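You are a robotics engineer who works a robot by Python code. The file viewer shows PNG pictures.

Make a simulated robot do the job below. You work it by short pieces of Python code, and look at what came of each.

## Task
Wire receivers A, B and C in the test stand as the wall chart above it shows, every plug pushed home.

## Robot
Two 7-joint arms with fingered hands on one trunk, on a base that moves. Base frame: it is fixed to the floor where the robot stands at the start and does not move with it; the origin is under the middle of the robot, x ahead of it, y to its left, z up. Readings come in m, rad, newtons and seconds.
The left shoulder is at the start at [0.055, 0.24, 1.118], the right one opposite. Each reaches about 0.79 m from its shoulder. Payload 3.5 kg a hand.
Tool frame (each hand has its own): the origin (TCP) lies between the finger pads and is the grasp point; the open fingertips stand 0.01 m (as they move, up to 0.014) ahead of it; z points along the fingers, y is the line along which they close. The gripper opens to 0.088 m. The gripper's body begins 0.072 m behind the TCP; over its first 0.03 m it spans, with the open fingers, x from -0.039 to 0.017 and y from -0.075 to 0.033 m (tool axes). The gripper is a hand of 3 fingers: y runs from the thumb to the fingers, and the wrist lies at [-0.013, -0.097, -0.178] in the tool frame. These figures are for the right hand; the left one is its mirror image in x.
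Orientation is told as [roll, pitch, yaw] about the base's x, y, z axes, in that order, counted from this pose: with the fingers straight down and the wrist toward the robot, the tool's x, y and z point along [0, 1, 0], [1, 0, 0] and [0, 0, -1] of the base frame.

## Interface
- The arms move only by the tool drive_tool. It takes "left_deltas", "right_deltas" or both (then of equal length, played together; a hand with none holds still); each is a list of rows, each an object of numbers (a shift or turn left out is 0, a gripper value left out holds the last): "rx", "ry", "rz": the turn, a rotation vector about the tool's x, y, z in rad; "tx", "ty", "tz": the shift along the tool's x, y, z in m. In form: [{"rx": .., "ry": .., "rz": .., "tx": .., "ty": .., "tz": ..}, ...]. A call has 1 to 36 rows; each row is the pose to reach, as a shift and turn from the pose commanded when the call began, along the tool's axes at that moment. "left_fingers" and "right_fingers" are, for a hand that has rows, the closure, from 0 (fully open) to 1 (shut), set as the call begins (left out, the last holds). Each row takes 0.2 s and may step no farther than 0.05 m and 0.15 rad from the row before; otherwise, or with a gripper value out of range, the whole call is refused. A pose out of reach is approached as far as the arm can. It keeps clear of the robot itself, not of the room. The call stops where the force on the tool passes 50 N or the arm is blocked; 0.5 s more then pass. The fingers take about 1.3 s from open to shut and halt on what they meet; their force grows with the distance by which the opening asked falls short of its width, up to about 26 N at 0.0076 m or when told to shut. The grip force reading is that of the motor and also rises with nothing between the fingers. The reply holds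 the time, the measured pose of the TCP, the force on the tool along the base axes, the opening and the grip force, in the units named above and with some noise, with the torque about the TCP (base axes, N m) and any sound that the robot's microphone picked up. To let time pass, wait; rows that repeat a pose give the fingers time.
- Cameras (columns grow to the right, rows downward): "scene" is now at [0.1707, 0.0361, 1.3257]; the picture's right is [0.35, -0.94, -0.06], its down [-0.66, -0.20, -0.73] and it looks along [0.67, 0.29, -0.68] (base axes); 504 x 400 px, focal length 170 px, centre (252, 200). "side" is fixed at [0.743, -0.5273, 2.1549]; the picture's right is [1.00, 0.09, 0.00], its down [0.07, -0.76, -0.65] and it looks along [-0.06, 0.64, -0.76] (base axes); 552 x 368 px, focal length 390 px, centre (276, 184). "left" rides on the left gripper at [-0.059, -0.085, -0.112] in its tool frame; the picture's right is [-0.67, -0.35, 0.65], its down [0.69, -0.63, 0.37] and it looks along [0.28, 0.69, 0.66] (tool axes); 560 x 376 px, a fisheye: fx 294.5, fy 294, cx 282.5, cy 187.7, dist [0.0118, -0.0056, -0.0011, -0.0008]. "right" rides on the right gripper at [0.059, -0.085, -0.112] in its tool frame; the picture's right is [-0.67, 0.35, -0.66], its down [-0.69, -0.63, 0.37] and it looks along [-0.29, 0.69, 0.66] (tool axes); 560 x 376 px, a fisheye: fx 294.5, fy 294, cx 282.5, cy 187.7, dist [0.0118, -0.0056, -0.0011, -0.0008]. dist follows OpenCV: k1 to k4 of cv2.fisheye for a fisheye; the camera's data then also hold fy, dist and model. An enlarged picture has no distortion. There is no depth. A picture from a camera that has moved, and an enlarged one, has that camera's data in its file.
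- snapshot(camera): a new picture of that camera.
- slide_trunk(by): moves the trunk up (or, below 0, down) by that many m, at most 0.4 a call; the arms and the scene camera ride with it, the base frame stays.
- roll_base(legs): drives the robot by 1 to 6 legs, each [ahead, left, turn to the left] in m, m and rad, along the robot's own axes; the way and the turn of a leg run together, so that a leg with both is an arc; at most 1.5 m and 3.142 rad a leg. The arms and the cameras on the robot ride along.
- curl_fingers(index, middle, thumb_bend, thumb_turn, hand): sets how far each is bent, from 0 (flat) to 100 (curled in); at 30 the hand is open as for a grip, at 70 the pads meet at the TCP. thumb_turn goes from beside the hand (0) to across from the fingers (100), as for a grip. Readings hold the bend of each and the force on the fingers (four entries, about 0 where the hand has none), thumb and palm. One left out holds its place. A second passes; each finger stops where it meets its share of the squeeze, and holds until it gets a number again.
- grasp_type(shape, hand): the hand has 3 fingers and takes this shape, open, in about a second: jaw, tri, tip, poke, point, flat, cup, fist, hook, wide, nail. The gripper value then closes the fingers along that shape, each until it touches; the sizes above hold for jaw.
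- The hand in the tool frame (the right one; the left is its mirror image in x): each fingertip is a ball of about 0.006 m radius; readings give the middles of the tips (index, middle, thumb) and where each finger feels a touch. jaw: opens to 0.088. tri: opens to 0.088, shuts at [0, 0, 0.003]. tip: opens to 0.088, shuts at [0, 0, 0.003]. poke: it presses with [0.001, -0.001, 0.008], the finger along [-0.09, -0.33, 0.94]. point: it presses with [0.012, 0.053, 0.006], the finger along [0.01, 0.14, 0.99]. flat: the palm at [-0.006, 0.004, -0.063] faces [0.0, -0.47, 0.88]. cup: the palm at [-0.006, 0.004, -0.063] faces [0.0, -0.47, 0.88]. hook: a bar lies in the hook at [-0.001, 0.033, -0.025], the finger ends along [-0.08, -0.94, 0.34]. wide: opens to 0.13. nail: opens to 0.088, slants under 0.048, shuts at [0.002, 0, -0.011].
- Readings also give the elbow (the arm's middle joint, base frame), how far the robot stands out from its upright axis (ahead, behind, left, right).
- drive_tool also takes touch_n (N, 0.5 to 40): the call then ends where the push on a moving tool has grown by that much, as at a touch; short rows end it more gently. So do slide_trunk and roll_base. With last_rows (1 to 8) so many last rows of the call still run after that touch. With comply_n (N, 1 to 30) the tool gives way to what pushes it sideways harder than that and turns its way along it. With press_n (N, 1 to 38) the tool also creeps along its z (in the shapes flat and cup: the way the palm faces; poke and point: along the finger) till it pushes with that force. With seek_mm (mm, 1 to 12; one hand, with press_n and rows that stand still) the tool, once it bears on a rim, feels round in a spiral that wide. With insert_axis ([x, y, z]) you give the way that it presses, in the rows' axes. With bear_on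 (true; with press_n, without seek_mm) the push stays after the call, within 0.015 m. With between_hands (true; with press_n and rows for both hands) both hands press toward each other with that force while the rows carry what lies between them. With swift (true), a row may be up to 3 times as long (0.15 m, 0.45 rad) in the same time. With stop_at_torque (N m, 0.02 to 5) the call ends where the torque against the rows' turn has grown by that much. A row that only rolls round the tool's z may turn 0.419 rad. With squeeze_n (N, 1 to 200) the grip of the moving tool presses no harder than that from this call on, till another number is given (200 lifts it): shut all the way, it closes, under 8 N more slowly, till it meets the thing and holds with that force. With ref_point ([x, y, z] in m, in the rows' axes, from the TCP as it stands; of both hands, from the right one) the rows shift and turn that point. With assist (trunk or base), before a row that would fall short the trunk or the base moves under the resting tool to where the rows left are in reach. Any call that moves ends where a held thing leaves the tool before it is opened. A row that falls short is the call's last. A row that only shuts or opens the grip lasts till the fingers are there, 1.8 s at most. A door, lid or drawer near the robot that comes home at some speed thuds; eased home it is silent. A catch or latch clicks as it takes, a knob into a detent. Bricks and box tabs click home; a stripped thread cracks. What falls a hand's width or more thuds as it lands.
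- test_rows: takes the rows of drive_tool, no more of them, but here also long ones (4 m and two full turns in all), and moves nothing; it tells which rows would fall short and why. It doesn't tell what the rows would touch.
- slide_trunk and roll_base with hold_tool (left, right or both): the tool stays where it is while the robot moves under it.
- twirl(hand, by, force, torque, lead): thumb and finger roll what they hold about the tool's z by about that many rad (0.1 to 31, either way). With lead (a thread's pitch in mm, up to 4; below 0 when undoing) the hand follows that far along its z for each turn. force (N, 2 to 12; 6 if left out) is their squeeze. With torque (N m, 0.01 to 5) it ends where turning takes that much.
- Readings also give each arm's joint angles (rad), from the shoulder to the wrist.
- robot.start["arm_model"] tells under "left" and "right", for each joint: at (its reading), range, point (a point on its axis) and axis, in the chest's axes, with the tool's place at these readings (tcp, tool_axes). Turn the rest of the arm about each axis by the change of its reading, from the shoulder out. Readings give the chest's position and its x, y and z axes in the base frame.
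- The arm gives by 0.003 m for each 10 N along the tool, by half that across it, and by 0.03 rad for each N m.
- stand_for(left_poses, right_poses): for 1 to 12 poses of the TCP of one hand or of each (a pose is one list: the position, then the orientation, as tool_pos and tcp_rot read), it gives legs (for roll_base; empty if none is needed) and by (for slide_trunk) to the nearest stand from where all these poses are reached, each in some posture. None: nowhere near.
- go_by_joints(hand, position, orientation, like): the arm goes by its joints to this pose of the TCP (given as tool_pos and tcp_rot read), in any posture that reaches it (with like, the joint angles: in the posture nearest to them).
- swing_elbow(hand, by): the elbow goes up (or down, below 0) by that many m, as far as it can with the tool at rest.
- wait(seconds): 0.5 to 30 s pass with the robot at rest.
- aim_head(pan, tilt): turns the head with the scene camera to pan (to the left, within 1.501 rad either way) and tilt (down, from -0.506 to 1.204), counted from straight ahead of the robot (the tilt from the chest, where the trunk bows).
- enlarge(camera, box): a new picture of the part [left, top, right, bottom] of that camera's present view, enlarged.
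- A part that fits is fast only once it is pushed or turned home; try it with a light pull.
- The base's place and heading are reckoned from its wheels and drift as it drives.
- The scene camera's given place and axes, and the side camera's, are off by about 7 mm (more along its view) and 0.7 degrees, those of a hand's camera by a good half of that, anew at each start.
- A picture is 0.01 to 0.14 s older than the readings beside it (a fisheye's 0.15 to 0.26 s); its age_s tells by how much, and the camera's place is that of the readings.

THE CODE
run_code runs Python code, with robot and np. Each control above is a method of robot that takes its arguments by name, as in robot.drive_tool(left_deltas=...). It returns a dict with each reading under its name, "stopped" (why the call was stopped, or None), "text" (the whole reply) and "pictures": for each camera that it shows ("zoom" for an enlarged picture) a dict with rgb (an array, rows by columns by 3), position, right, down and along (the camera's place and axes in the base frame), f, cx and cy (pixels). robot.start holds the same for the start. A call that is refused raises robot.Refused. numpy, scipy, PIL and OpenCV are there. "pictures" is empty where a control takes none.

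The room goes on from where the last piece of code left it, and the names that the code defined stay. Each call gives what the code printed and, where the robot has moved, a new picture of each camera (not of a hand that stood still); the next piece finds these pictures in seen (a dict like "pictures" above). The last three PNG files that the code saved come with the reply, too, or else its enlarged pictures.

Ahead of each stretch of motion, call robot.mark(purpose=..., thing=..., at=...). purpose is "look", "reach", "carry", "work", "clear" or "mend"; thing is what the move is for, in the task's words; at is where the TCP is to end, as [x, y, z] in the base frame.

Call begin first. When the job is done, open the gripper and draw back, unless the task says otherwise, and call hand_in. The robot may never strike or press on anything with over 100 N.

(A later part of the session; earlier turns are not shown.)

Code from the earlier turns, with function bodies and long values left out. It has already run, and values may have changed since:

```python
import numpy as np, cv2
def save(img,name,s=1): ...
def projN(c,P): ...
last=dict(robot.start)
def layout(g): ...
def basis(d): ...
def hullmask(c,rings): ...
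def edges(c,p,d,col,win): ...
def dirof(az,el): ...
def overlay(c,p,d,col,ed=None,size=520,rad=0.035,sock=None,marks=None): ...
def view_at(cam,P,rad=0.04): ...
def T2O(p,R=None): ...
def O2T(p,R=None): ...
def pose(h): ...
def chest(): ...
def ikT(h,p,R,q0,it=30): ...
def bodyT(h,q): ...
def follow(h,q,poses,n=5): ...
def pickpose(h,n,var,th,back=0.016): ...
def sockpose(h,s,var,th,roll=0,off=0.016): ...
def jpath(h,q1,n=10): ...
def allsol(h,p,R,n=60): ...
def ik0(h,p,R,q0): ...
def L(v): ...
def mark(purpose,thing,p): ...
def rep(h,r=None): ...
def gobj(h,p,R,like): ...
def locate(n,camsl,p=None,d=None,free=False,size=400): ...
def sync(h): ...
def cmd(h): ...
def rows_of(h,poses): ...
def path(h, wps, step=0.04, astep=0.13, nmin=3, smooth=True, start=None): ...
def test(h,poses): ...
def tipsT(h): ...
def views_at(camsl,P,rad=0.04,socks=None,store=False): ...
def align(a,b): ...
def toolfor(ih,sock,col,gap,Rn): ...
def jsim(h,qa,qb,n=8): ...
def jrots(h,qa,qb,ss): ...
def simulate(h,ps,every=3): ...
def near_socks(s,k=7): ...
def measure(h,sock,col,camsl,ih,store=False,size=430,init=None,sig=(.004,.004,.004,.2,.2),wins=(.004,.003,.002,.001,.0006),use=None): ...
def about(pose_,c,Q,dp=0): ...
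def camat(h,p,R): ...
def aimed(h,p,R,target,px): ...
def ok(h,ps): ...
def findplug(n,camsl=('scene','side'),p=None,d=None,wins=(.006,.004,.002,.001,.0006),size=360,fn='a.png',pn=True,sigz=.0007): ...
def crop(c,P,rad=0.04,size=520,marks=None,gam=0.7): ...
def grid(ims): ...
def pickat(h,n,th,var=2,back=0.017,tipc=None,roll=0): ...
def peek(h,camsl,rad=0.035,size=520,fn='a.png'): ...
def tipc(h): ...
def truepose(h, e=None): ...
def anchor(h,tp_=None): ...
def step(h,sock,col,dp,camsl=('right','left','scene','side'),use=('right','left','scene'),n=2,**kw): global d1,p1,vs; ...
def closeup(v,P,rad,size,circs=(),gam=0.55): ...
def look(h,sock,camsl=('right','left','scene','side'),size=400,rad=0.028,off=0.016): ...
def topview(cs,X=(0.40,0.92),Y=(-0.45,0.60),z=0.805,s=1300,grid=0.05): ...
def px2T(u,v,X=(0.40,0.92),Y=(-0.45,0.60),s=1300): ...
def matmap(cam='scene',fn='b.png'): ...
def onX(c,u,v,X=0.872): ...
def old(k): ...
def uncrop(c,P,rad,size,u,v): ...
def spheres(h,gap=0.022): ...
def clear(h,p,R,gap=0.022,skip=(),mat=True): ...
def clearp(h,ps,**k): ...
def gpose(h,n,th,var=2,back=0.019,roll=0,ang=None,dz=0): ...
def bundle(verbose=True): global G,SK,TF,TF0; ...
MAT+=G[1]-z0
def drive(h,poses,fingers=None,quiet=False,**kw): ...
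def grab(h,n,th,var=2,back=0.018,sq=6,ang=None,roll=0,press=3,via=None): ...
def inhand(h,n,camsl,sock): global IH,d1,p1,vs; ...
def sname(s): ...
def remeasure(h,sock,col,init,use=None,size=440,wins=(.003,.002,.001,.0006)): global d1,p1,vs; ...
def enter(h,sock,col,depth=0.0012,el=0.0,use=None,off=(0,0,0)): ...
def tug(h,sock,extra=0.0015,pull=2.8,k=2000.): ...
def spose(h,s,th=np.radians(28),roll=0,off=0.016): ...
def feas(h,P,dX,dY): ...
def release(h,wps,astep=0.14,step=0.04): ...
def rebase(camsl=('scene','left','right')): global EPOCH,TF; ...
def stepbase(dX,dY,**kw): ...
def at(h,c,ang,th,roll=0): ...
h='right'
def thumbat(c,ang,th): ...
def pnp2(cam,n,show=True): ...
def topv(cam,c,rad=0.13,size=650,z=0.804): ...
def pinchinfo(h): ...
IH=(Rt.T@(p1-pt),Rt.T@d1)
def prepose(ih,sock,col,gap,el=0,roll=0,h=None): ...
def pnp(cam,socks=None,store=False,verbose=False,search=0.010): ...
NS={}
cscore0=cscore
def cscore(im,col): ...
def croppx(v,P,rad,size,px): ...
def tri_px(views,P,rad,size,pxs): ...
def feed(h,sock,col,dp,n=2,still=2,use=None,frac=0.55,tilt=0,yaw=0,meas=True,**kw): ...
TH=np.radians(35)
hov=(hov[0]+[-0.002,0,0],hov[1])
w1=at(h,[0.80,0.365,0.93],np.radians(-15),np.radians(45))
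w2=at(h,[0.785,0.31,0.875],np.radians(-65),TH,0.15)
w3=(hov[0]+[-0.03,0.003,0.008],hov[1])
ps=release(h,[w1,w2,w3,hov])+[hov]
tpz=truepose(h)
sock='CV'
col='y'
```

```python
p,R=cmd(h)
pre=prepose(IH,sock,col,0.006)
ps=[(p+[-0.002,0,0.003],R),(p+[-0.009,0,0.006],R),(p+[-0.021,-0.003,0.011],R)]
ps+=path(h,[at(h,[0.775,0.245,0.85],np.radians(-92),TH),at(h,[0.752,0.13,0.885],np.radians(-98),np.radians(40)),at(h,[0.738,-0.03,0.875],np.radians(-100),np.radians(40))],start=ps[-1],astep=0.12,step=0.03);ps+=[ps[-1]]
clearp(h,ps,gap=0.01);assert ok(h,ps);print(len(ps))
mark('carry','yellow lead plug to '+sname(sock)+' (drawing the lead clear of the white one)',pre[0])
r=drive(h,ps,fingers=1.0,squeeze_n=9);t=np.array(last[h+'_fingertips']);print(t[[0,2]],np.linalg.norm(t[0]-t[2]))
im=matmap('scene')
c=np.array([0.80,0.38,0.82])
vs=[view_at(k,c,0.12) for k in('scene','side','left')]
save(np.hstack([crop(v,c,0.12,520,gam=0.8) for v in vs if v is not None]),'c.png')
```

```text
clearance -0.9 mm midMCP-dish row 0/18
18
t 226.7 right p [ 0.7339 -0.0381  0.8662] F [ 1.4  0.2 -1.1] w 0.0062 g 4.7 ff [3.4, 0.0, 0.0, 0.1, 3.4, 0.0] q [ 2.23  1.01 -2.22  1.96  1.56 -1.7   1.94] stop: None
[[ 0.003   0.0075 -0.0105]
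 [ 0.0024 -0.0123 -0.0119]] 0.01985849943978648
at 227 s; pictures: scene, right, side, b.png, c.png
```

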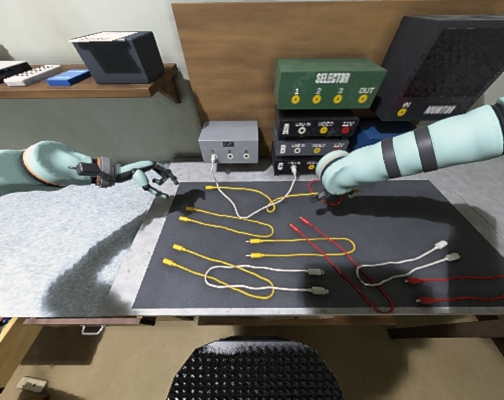

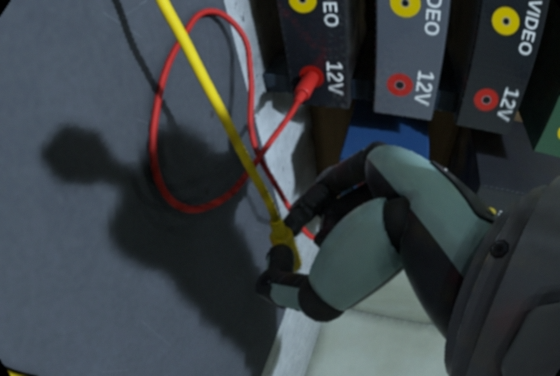

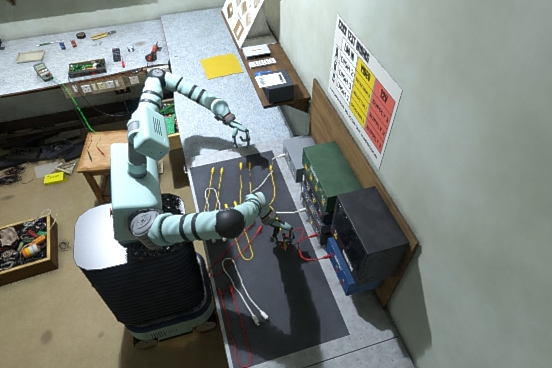

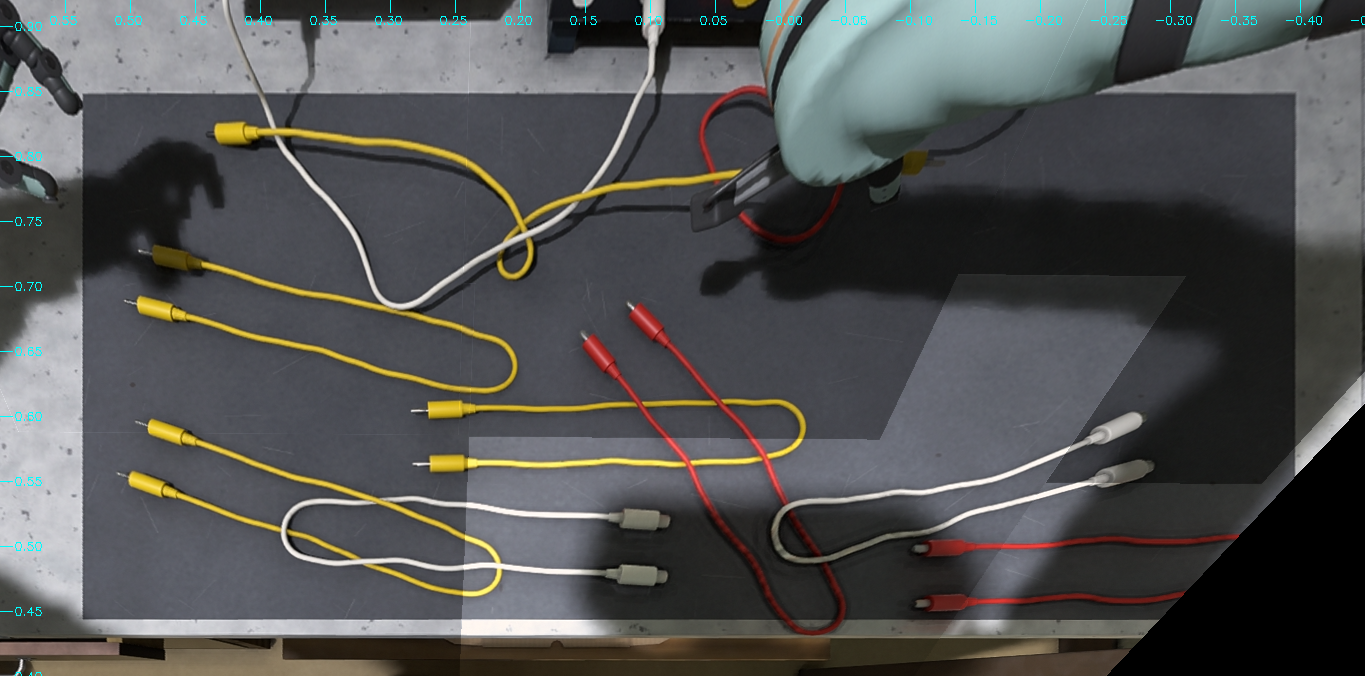

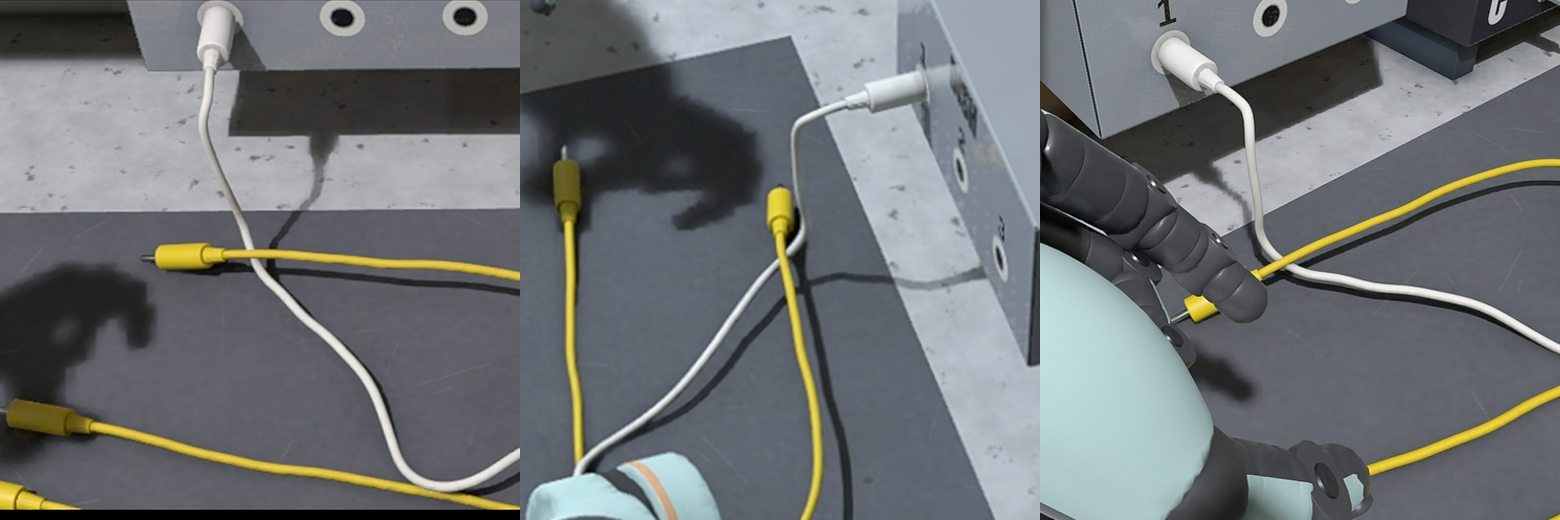

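```python
ps=path(h,[at(h,[0.728,-0.175,0.868],np.radians(-98),np.radians(38))],step=0.025);ps+=[ps[-1]]
assert ok(h,ps)
r=drive(h,ps,fingers=1.0,squeeze_n=10);t=np.array(last[h+'_fingertips']);print(t[[0,2]],np.linalg.norm(t[0]-t[2]))
im=matmap('scene')
```

```text
t 229.5 right p [ 0.7237 -0.1835  0.8585] F [-0.8  0.4 -0.4] w 0.0061 g 4.4 ff [4.0, 0.0, 0.0, 0.0, 3.8, 0.0] q [ 2.04  1.5  -2.11  1.99  1.18 -1.48  1.54] stop: None
[[ 0.003   0.0075 -0.0105]
 [ 0.0024 -0.0123 -0.0119]] 0.01985849943978648
at 229 s; pictures: scene, right, side, b.png
```

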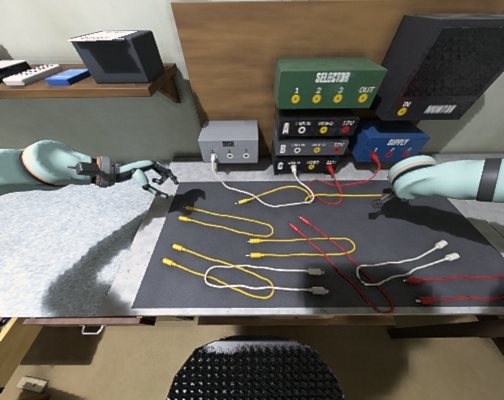

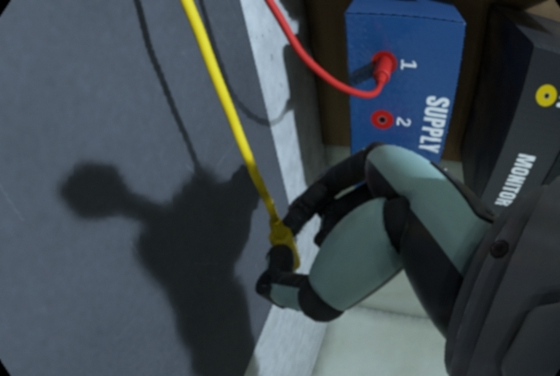

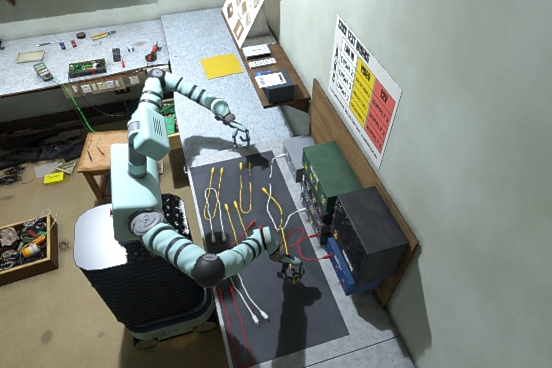

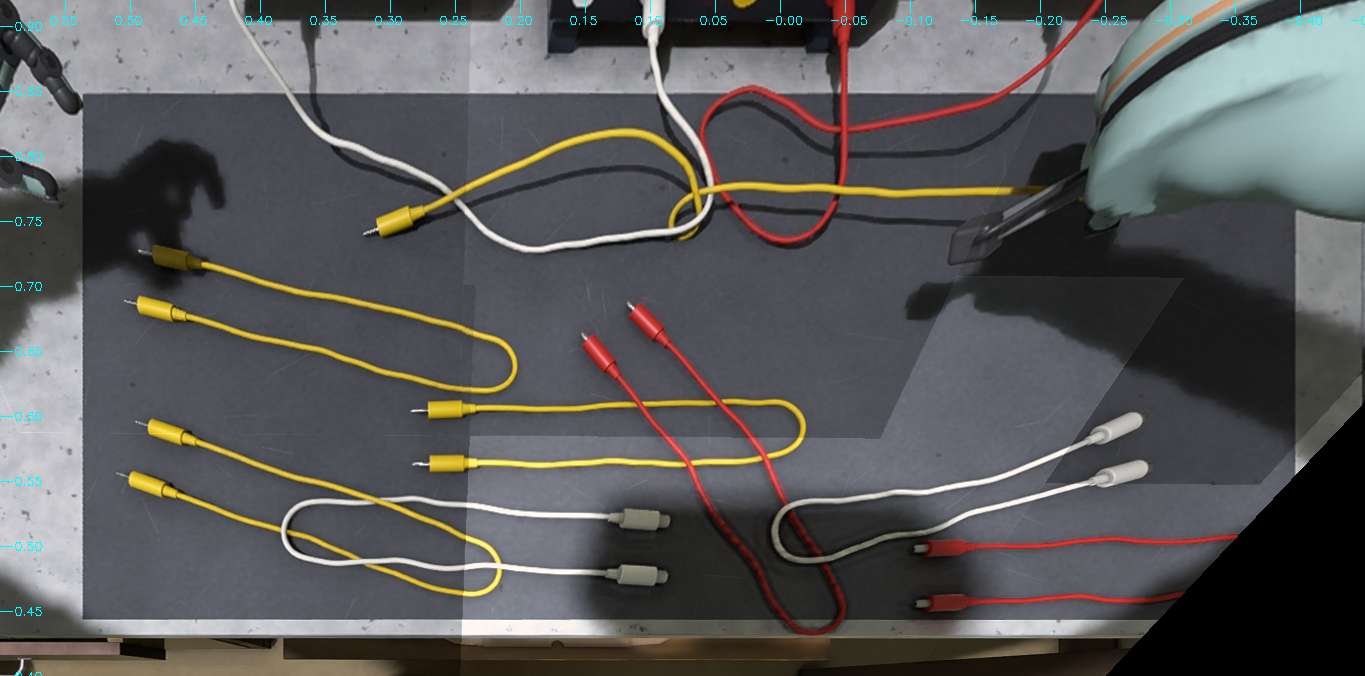

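```python
print(r['text'].split('right_tool_pos')[1][:900])
p1,d1,vs=measure(h,sock,col,[h,'scene','side','left'],IH,size=440)
pt,Rt=truepose(h);IH=(Rt.T@(p1-pt),Rt.T@d1);pinchinfo(h);print(NS)
```

```text
: [0.7395, 0.1236, 0.8585]
right_tcp_rot: [-0.671, -0.001, 0.268]
right_contact_force: [-0.9, 0.0, -0.4]
right_torque: [0.01, 0.02, 0.02]
right_width: 0.0061
right_grip_force: 4.4
right_shape: nail
right_bend: [75.0, 99.0, 50.0, 100.0]
right_finger forces: [4.0, 0.0, 0.0, 0.0, 3.8, 0.0]
right_fingertips: [[0.003, 0.0075, -0.0105], [-0.0066, -0.0014, -0.0466], [0.0024, -0.0123, -0.0119]]
right_touch: [[0.0029, 0.0034, -0.0099], -, [0.0018, -0.0076, -0.0108]]
right_joint angles: [2.037, 1.497, -2.11, 1.988, 1.185, -1.478, 1.536]
right_elbow: [0.4927, -0.0222, 1.1561]
right joints allow a turn about the tool's z of: [1.047, -2.618]
trunk travel left (down, up): [-0.139, 0.316]
robot x, y, heading: [0.0609, 0.3135, 0.398]
stands out: [0.596, 0.259, 0.578, 0.555]
chest position: [0.1097, 0.3341, 1.054]
chest axes: [[0.8873, 0.3789, -0.263], [-0.3928, 0.9196, -0.0002], [0.2418, 0.1034, 0.9648]
fit p [ 0.7194 -0.1949  0.867 ] az -95.7 el 4.6 n [36, 3, 51, 42] sd mm [0.1  0.15 0.1 ] deg [0.4 0.5] 
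tip-socket mm [-153.9 -256.3   16.7] shoulder [-152.6 -243.5   15.6] in hand [-0.0146 -0.0027  0.0007] [-0.8303  0.0412  0.5558]
pinch 18.4 mm behind shoulder; axis-pinch [ 0.9 -0.1  1.3] theta 33.7 yaw 2.2
{'right': 2, 'left': 9, 'scene': 16, 'side': 4}
at 229 s; pictures: a.png
```

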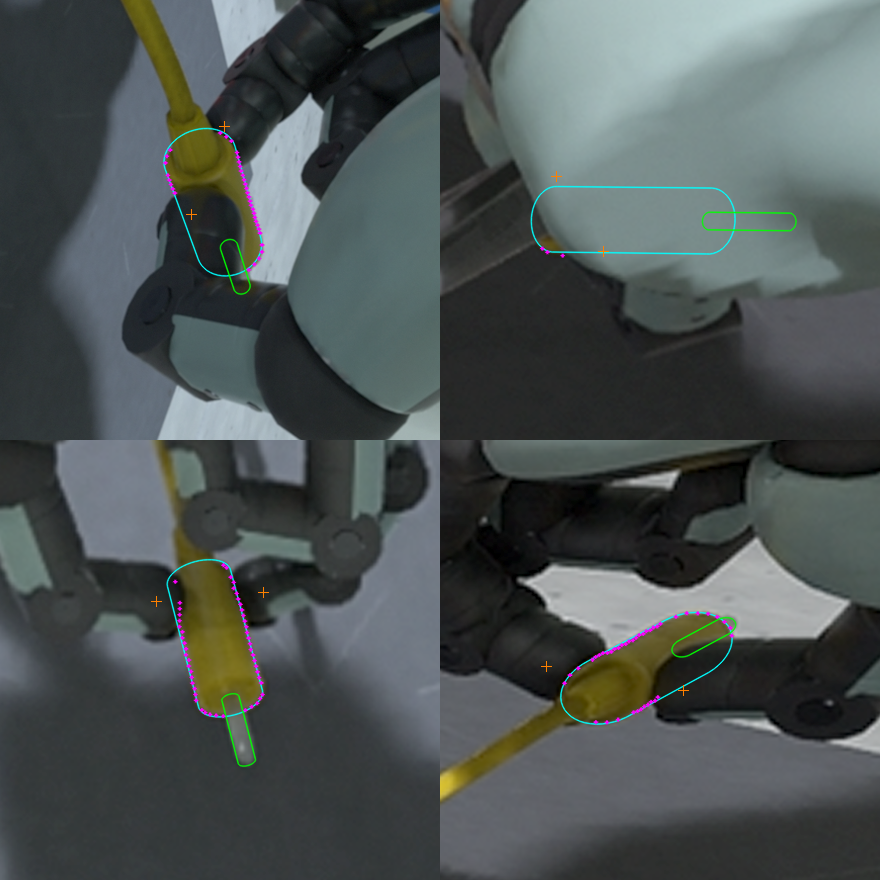

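```python
anchor(h,(pt,Rt));pt,Rt=cmd(h);IH=(Rt.T@(p1-pt),Rt.T@d1)
pre=prepose(IH,sock,col,0.005,el=0)
ps=path(h,[at(h,[0.735,-0.09,0.89],np.radians(-62),np.radians(40)),at(h,[0.775,0.015,0.892],np.radians(-15),np.radians(38)),(pre[0]+[-0.014,0,0.016],pre[1]),pre],step=0.028,astep=0.13);ps+=[ps[-1]]*2
clearp(h,ps,gap=0.01);assert ok(h,ps);print(len(ps))
r=drive(h,ps);t=np.array(last[h+'_fingertips']);print(t[[0,2]],np.linalg.norm(t[0]-t[2]))
p1,d1,vs=measure(h,sock,col,[h,'left','scene','side'],IH,use=[h,'left','scene']);print(NS)
im=matmap('scene')
```

```text
clearance 12.8 mm idxPIP-CL row 15/18
18
t 233.0 right p [0.8209 0.0425 0.8691] F [-0.6  0.5 -0.8] w 0.0 g 3.1 ff [0.0, 0.1, 0.0, 0.1, 0.1, 0.0] q [ 2.33  1.07 -2.57  1.66  0.7   0.33  0.29] stop: stopped in row 16 (right hand): the held thing left the tool; the commanded pose is now the measured one
[[ 0.0034  0.0045 -0.0097]
 [ 0.0023 -0.0065 -0.0105]] 0.011083771921146698
fit p [0.8312 0.039  0.8752] az -2.3 el 3.0 n [1, 0, 0] sd mm [4.   3.67 3.12] deg [10.7  9.4] 
tip-socket mm [-27.8 -10.2  24.5] shoulder [-40.8  -9.6  23.8] in hand [-0.0122 -0.0025  0.001 ] [-0.8476  0.0594  0.5273]
{'right': 2, 'left': 9, 'scene': 13, 'side': 4}
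at 233 s; pictures: scene, right, side, a.png, b.png
```

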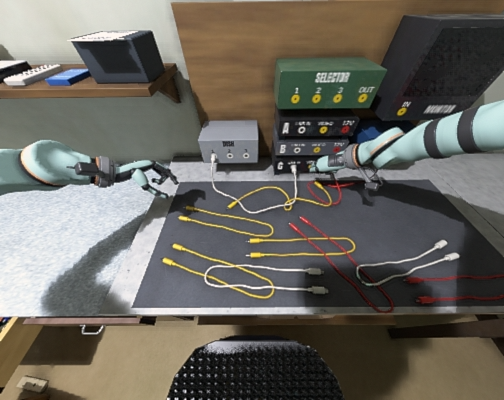

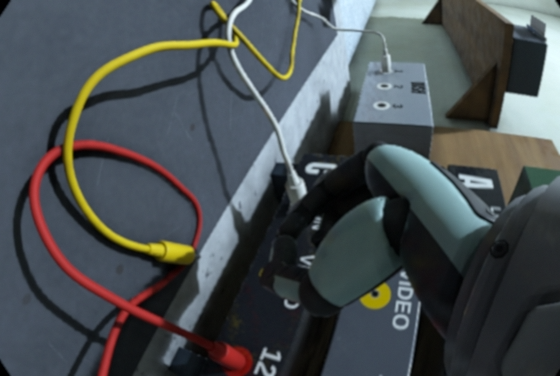

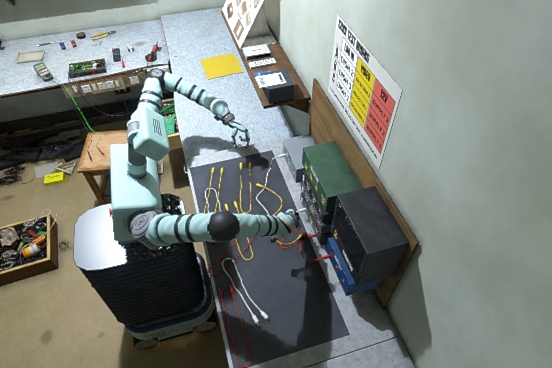

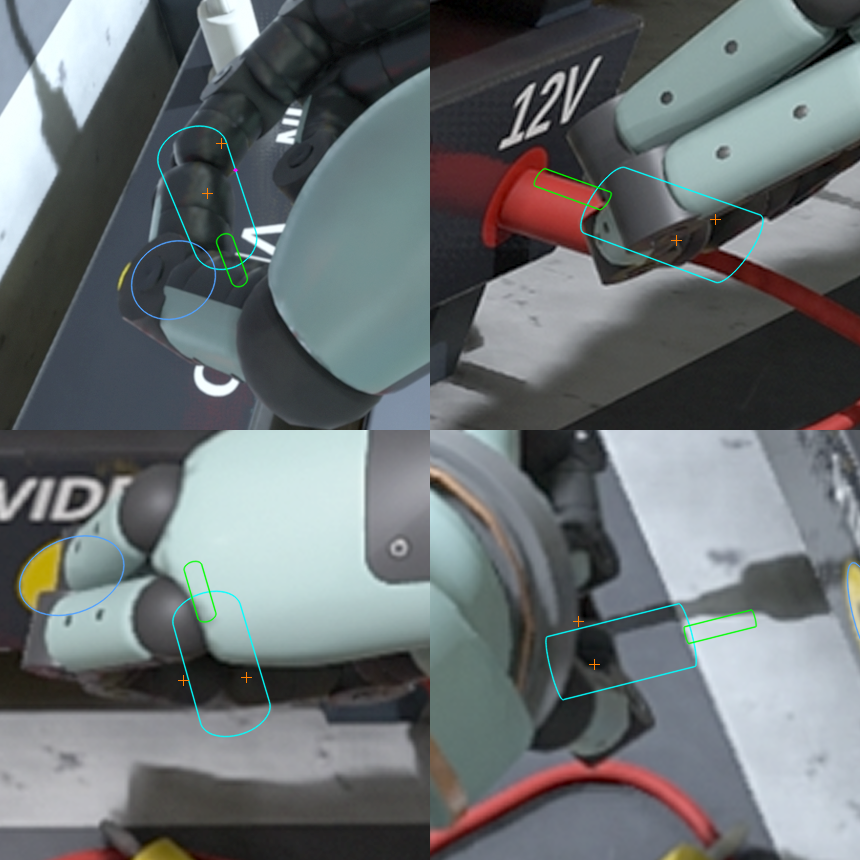

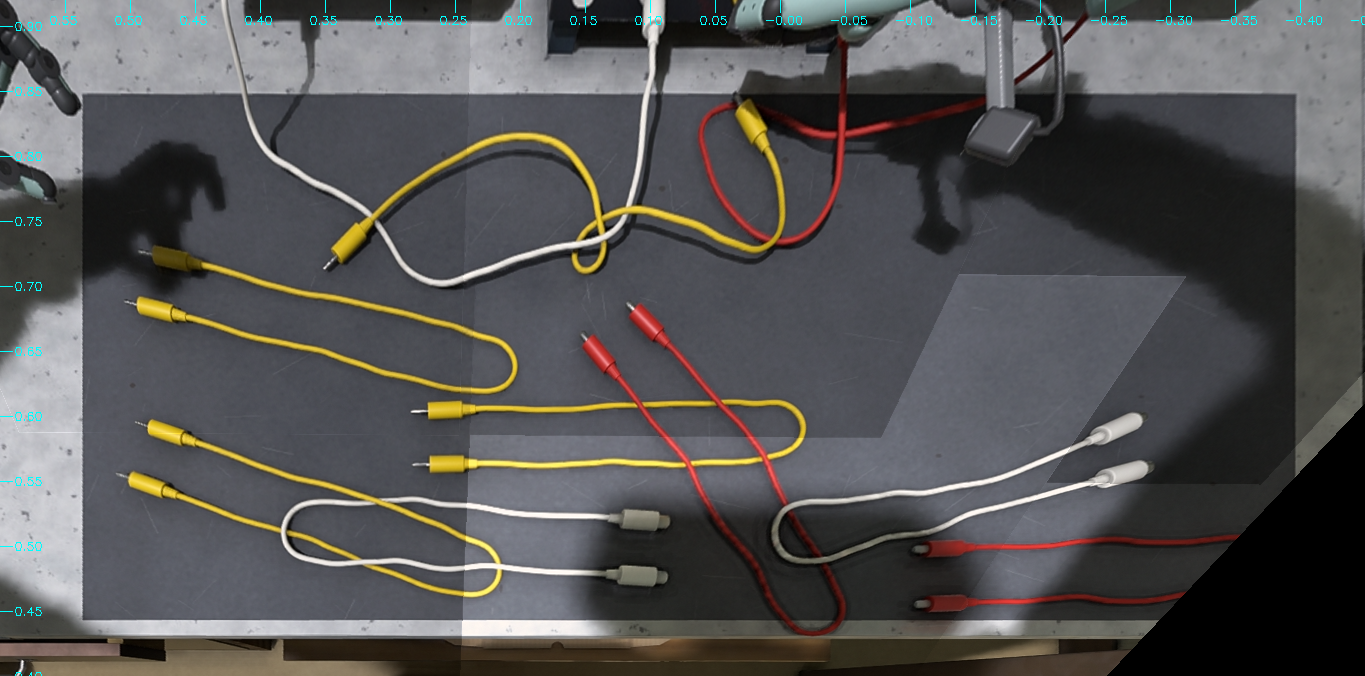

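```python
p1,d1,vs=measure(h,sock,col,[h,'left','scene','side'],None,init=(np.array([0.836,0.028,0.811]),dirof(np.radians(25),np.radians(8))),size=400,wins=(.008,.005,.003,.002,.001,.0006));Y4B=(p1,d1)
c=[0.80,0.02]
save(np.hstack([topv(k,c,rad=0.09,size=520) for k in('scene','side','right')]),'b.png')
c=np.array([0.80,0.01,0.82]);v4=[view_at(k,c,0.10) for k in('scene','side','left','right')]
save(grid([crop(v,c,0.09,520,gam=0.8) for v in v4 if v is not None]),'c.png')
```

```text
fit p [0.8346 0.0301 0.8077] az 29.7 el -0.0 n [24, 52, 56, 56] sd mm [0.1  0.1  0.12] deg [0.4 0.5] 
tip-socket mm [-26.1 -12.  -43.7] shoulder [-37.4 -18.5 -43.7] in hand [ 0.0229 -0.0113  0.0588] [-0.6668  0.5788  0.4696]
at 233 s; pictures: a.png, b.png, c.png
```

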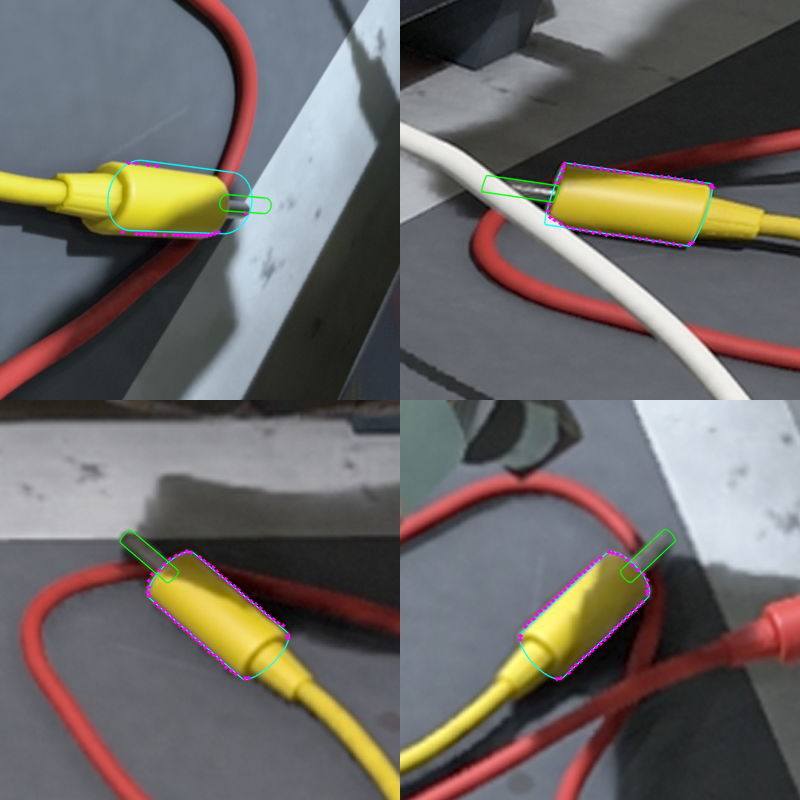

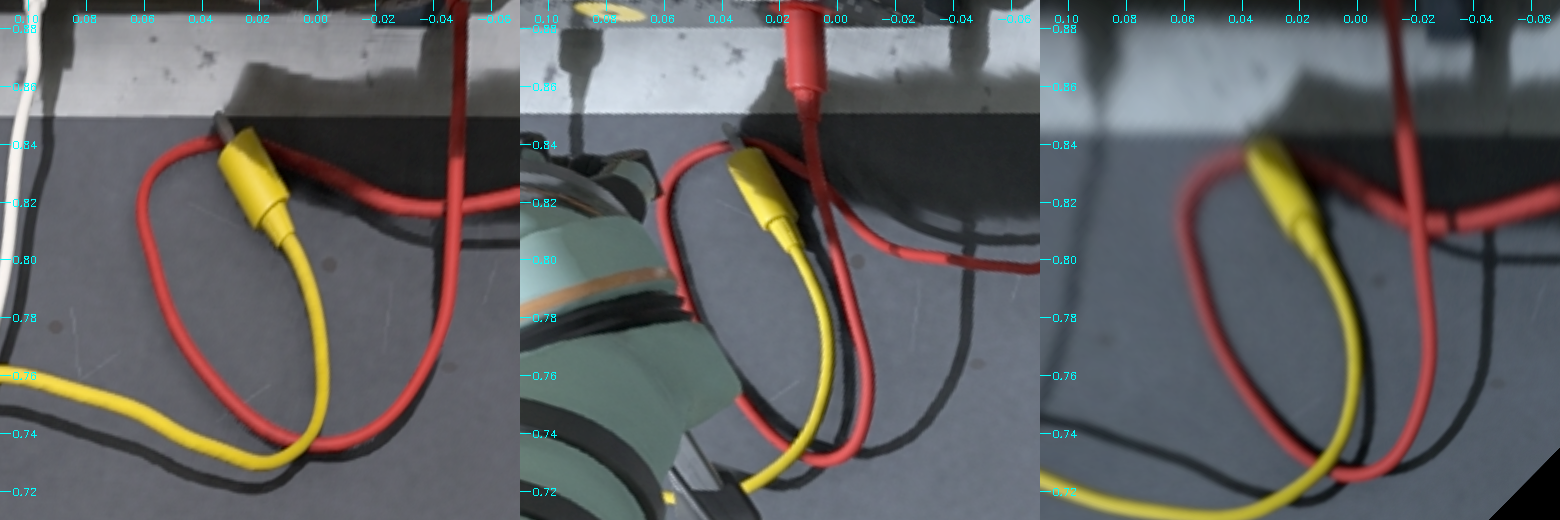

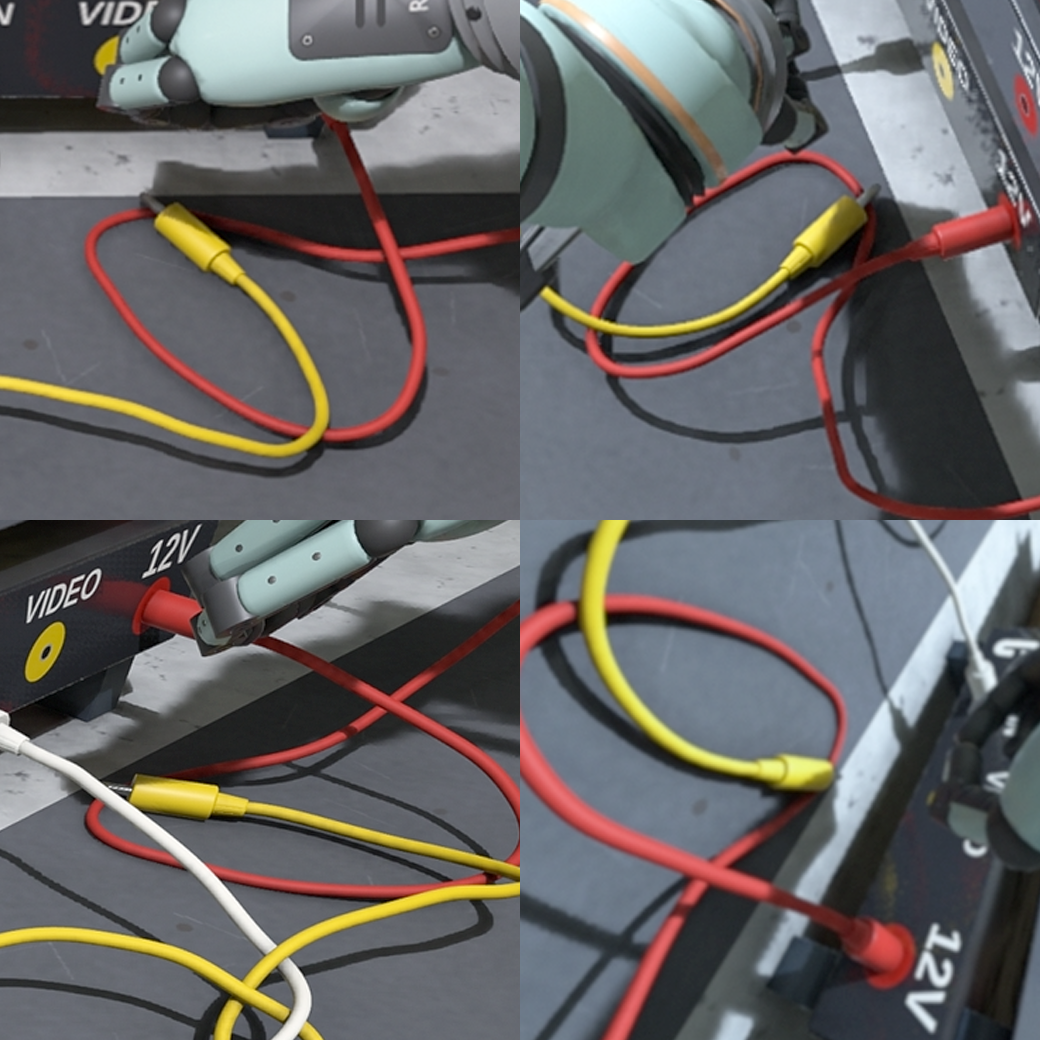

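```python
def cordat(col,views,P,t,rad=0.02,st=0.001):
    t=np.array(t,float);t/=np.linalg.norm(t);a,b=basis(t);u=np.arange(-rad,rad+1e-9,st);A_,B_=np.meshgrid(u,u)
    Q=np.array(P)+A_.reshape(-1,1)*a+B_.reshape(-1,1)*b;S=[]
    for v in views:
        if '_c'+col not in v: v['_c'+col]=cv2.GaussianBlur(cscore0(np.asarray(v['rgb']),col),(0,0),1.2)
        uv=(projN(v,Q)-0.5).astype(np.float32).reshape(len(u),len(u),2);S.append(np.clip(cv2.remap(v['_c'+col],uv[...,0],uv[...,1],cv2.INTER_LINEAR),0,0.5))
    S=np.array(S);s=cv2.GaussianBlur(S.sum(0),(0,0),1.0).ravel();s[Q[:,2]<MAT]=0;i=s.argmax();return Q[i],S.reshape(len(views),-1)[:,i]
def trace(col,views,P,t,n=20,ds=0.01,rad=0.012):
    out=[];P=np.array(P,float);t=np.array(t,float)
    for i in range(n):
        Q,s=cordat(col,views,P+t*ds,t,rad=0.006 if i else rad,st=0.0005);tn=Q-P;tn/=np.linalg.norm(tn);t=0.8*tn+0.2*t if i else t;t/=np.linalg.norm(t);P=Q;out.append(Q)
        print('  ',i,Q,np.round(s,2))
    return np.array(out)
vv=views_at(('scene','side','left','right'),np.array([0.76,0.05,0.82]),rad=0.13)
C=trace('y',vv,Y4B[0]-0.036*Y4B[1],-Y4B[1],n=26)
```

```text
0 [0.7946 0.0074 0.8077] [0.5  0.5  0.5  0.48]
   1 [0.7854 0.0033 0.8072] [0.5  0.49 0.5  0.46]
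   2 [0.7755 0.0008 0.8073] [0.5  0.5  0.5  0.37]
   3 [ 0.7655 -0.0005  0.8078] [0.5  0.45 0.5  0.32]
   4 [ 0.7553 -0.0001  0.8087] [0.5  0.4  0.5  0.22]
   5 [0.7455 0.0024 0.811 ] [0.5 0.5 0.5 0. ]
   6 [0.7363 0.0057 0.8139] [0.5 0.5 0.5 0. ]
   7 [0.7278 0.0106 0.8166] [0.5 0.5 0.5 0. ]
   8 [0.7212 0.0208 0.8159] [0.5 0.5 0.5 0. ]
   9 [0.7162 0.0296 0.8219] [0.5 0.  0.5 0. ]
   10 [0.7129 0.0377 0.827 ] [0.5 0.  0.5 0. ]
   11 [0.7107 0.0465 0.8315] [0.5  0.   0.5  0.45]
   12 [0.7123 0.057  0.8347] [0.5  0.   0.5  0.49]
   13 [0.716  0.067  0.8356] [0.5  0.   0.5  0.47]
   14 [0.7194 0.0763 0.8374] [0.5 0.  0.5 0.5]
   15 [0.7228 0.0858 0.8376] [0.5 0.  0.5 0.5]
   16 [0.7262 0.0953 0.8362] [0.5  0.   0.5  0.47]
   17 [0.7269 0.1063 0.8411] [0.5  0.   0.5  0.41]
   18 [0.7313 0.1172 0.8386] [0.5  0.   0.5  0.26]
   19 [0.7358 0.1256 0.8325] [0.5  0.   0.5  0.31]
   20 [0.7382 0.1338 0.827 ] [0.5  0.   0.5  0.31]
   21 [0.74   0.1441 0.8247] [0.5  0.34 0.5  0.21]
   22 [0.7356 0.153  0.8162] [0.36 0.   0.5  0.21]
   23 [0.73   0.1559 0.8054] [0.06 0.   0.5  0.  ]
   24 [0.7259 0.1516 0.7937] [0.38 0.   0.   0.  ]
   25 [0.7167 0.1559 0.7853] [0. 0. 0. 0.]
at 233 s; pictures: 6743_zoom.png, 6744_zoom.png, 6745_zoom.png
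```

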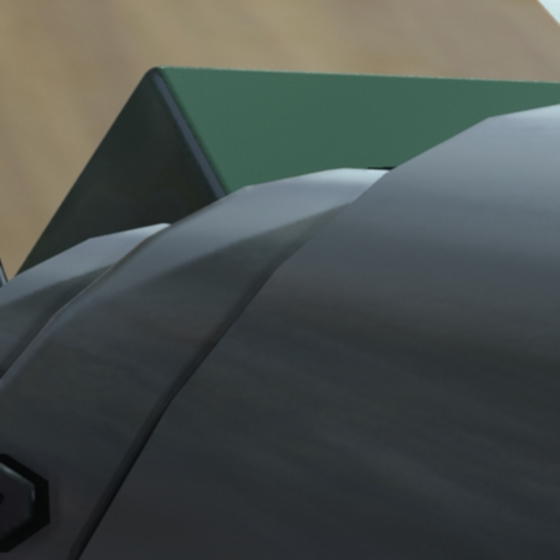

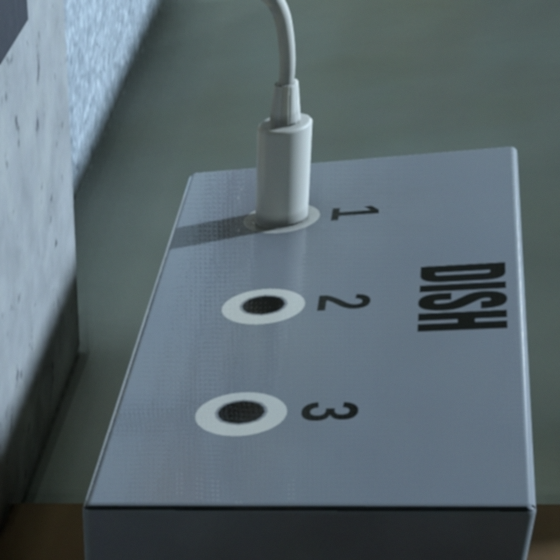

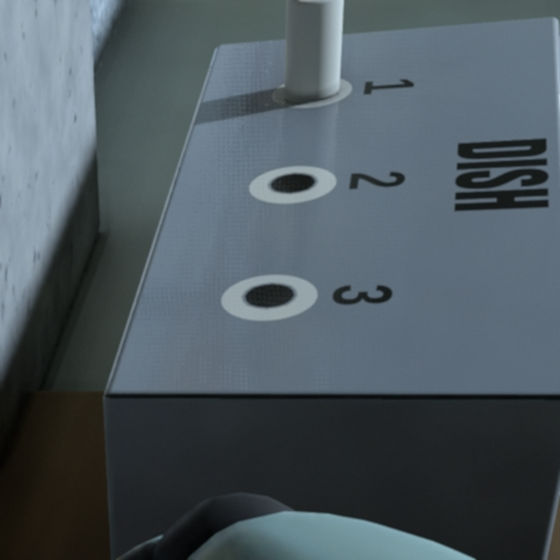

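```python
anchor(h)
HK=at(h,[0.716,0.034,0.8135],np.radians(-68),np.radians(30))
ps=path(h,[at(h,[0.765,0.035,0.885],np.radians(-30),np.radians(32)),at(h,[0.716,0.034,0.862],np.radians(-68),np.radians(30)),HK],step=0.022,astep=0.13);ps+=[ps[-1]]
clearp(h,ps,gap=0.03);assert ok(h,ps);print(len(ps))
mark('mend','yellow lead (draw its plug out of the red loop)',HK[0])
r=drive(h,ps,fingers=0.70,squeeze_n=200)
peek(h,('right','scene','left'),rad=0.05,size=450,fn='b.png');print(tipsT(h))
```

```text
clearance 19.4 mm idxPIP-mat row 12/14
14
t 236.3 right p [0.7185 0.0295 0.8058] F [-0.1  0.  -0.5] w 0.0265 g 0.1 ff [0.0, 0.0, 0.1, 0.1, 0.0, 0.0] q [ 2.04  1.13 -2.12  2.17  0.95 -1.31  1.71] stop: None
[[0.7334 0.0423 0.8148]
 [0.7103 0.0414 0.8442]
 [0.6985 0.028  0.8153]]
at 236 s; pictures: scene, right, side, b.png
```

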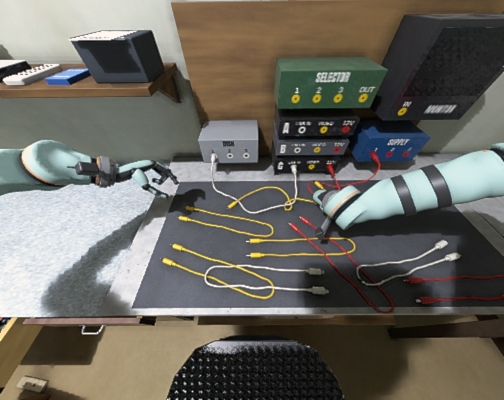

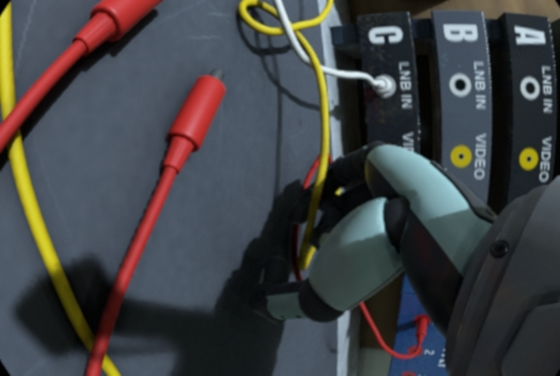

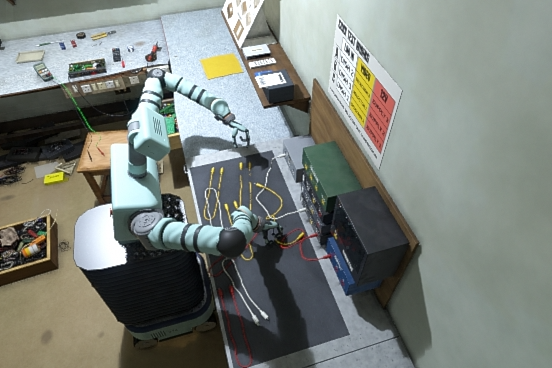

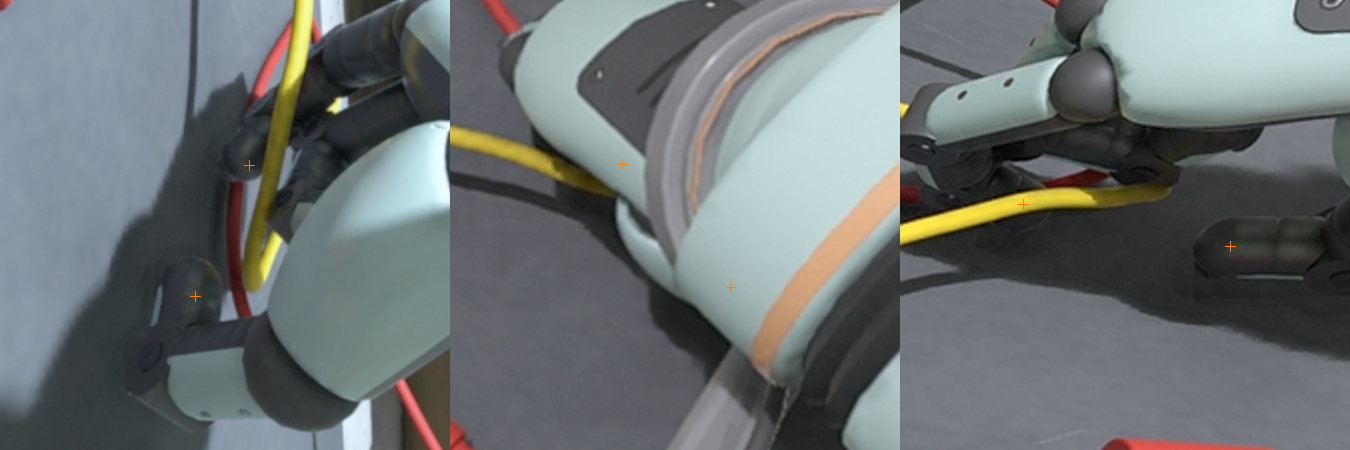

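```python
p,R=cmd(h)
E1=at(h,[0.675,0.024,0.85],np.radians(-68),np.radians(30));E2=at(h,[0.612,0.002,0.848],np.radians(-60),np.radians(30))
ps=[(p,R)]+path(h,[(p+[-0.006,0,0.006],R),E1,E2],step=0.016,astep=0.1);ps+=[ps[-1]];assert ok(h,ps);print(len(ps))
mark('mend','yellow lead (draw its plug out of the red loop)',E2[0])
r=drive(h,ps,fingers=0.94,squeeze_n=4)
save(np.hstack([topv(k,[0.72,0.08],rad=0.16,size=600) for k in('scene','side')]),'b.png')
c=np.array([0.70,0.02,0.82]);v4=[view_at(k,c,0.12) for k in('left','right')]
save(np.hstack([crop(v,c,0.11,520,gam=0.8) for v in v4 if v is not None]),'c.png')
```

```text
TEST: right hand would fall short: row 10, 11, 12 (row 10: joint 3, 4 at its end (1 is at the shoulder); short by 0.014 m and 0.035 rad; another posture of the arm reaches the last pose; with assist the robot looks for a place from which the rows are in reach)
Traceback (most recent call last):
  File "code157", line 4, in <module>
    ps=[(p,R)]+path(h,[(p+[-0.006,0,0.006],R),E1,E2],step=0.016,astep=0.1);ps+=[ps[-1]];assert ok(h,ps);print(len(ps))
                                                                                               ~~^^^^^^
AssertionError
at 236 s; pictures: scene, side
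```

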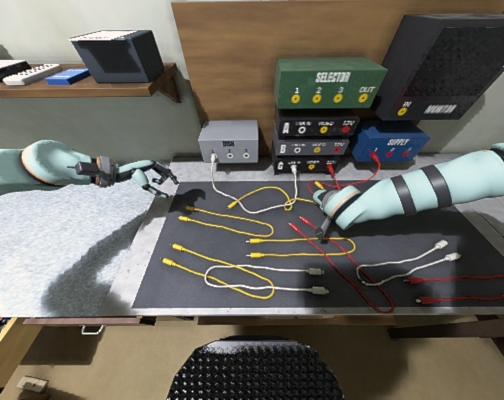

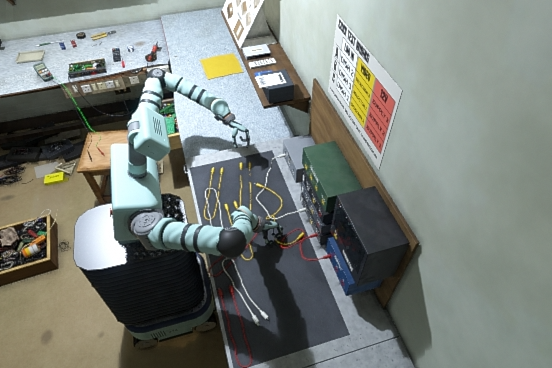

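```python
p,R=cmd(h)
E1=at(h,[0.675,0.024,0.85],np.radians(-62),np.radians(22),np.radians(-10));E2=at(h,[0.615,0.002,0.85],np.radians(-45),np.radians(8),np.radians(-18))
ps=[(p,R)]+path(h,[(p+[-0.006,0,0.006],R),E1,E2],step=0.016,astep=0.1);ps+=[ps[-1]];simulate(h,ps,4);assert ok(h,ps);print(len(ps))
mark('mend','yellow lead (draw its plug out of the red loop)',E2[0])
r=drive(h,ps,fingers=0.94,squeeze_n=4)
save(np.hstack([topv(k,[0.72,0.08],rad=0.16,size=600) for k in('scene','side')]),'b.png')
c=np.array([0.70,0.02,0.82]);v4=[view_at(k,c,0.12) for k in('left','right')]
save(np.hstack([crop(v,c,0.11,520,gam=0.8) for v in v4 if v is not None]),'c.png')
```

```text
[0.719 0.028 0.805] [ 2.03  1.11 -2.12  2.16  0.95 -1.31  1.71] 0.0 [ 0.53 -0.14  1.15]
    [0.679 0.019 0.838] [ 2.19  1.28 -2.16  2.24  1.21 -1.1   1.33] 0.0 [ 0.49 -0.17  1.18]
    [0.622 0.    0.84 ] [ 2.26  1.5  -2.23  2.28  1.56 -0.88  0.67] 0.0 [ 0.43 -0.21  1.18]
    [ 0.615 -0.002  0.84 ] [ 2.27  1.52 -2.24  2.28  1.62 -0.87  0.59] 0.0 [ 0.43 -0.22  1.18]
min margin 0.23
11
t 240.0 right p [ 0.6154 -0.0006  0.8411] F [ 0.8  0.5 -0.4] w 0.0052 g 0.0 ff [0.0, 0.1, 0.0, 0.0, 0.0, 0.1] q [ 2.19  1.56 -2.14  2.3   1.63 -0.92  0.59] stop: None
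at 240 s; pictures: scene, right, side, b.png, c.png
```

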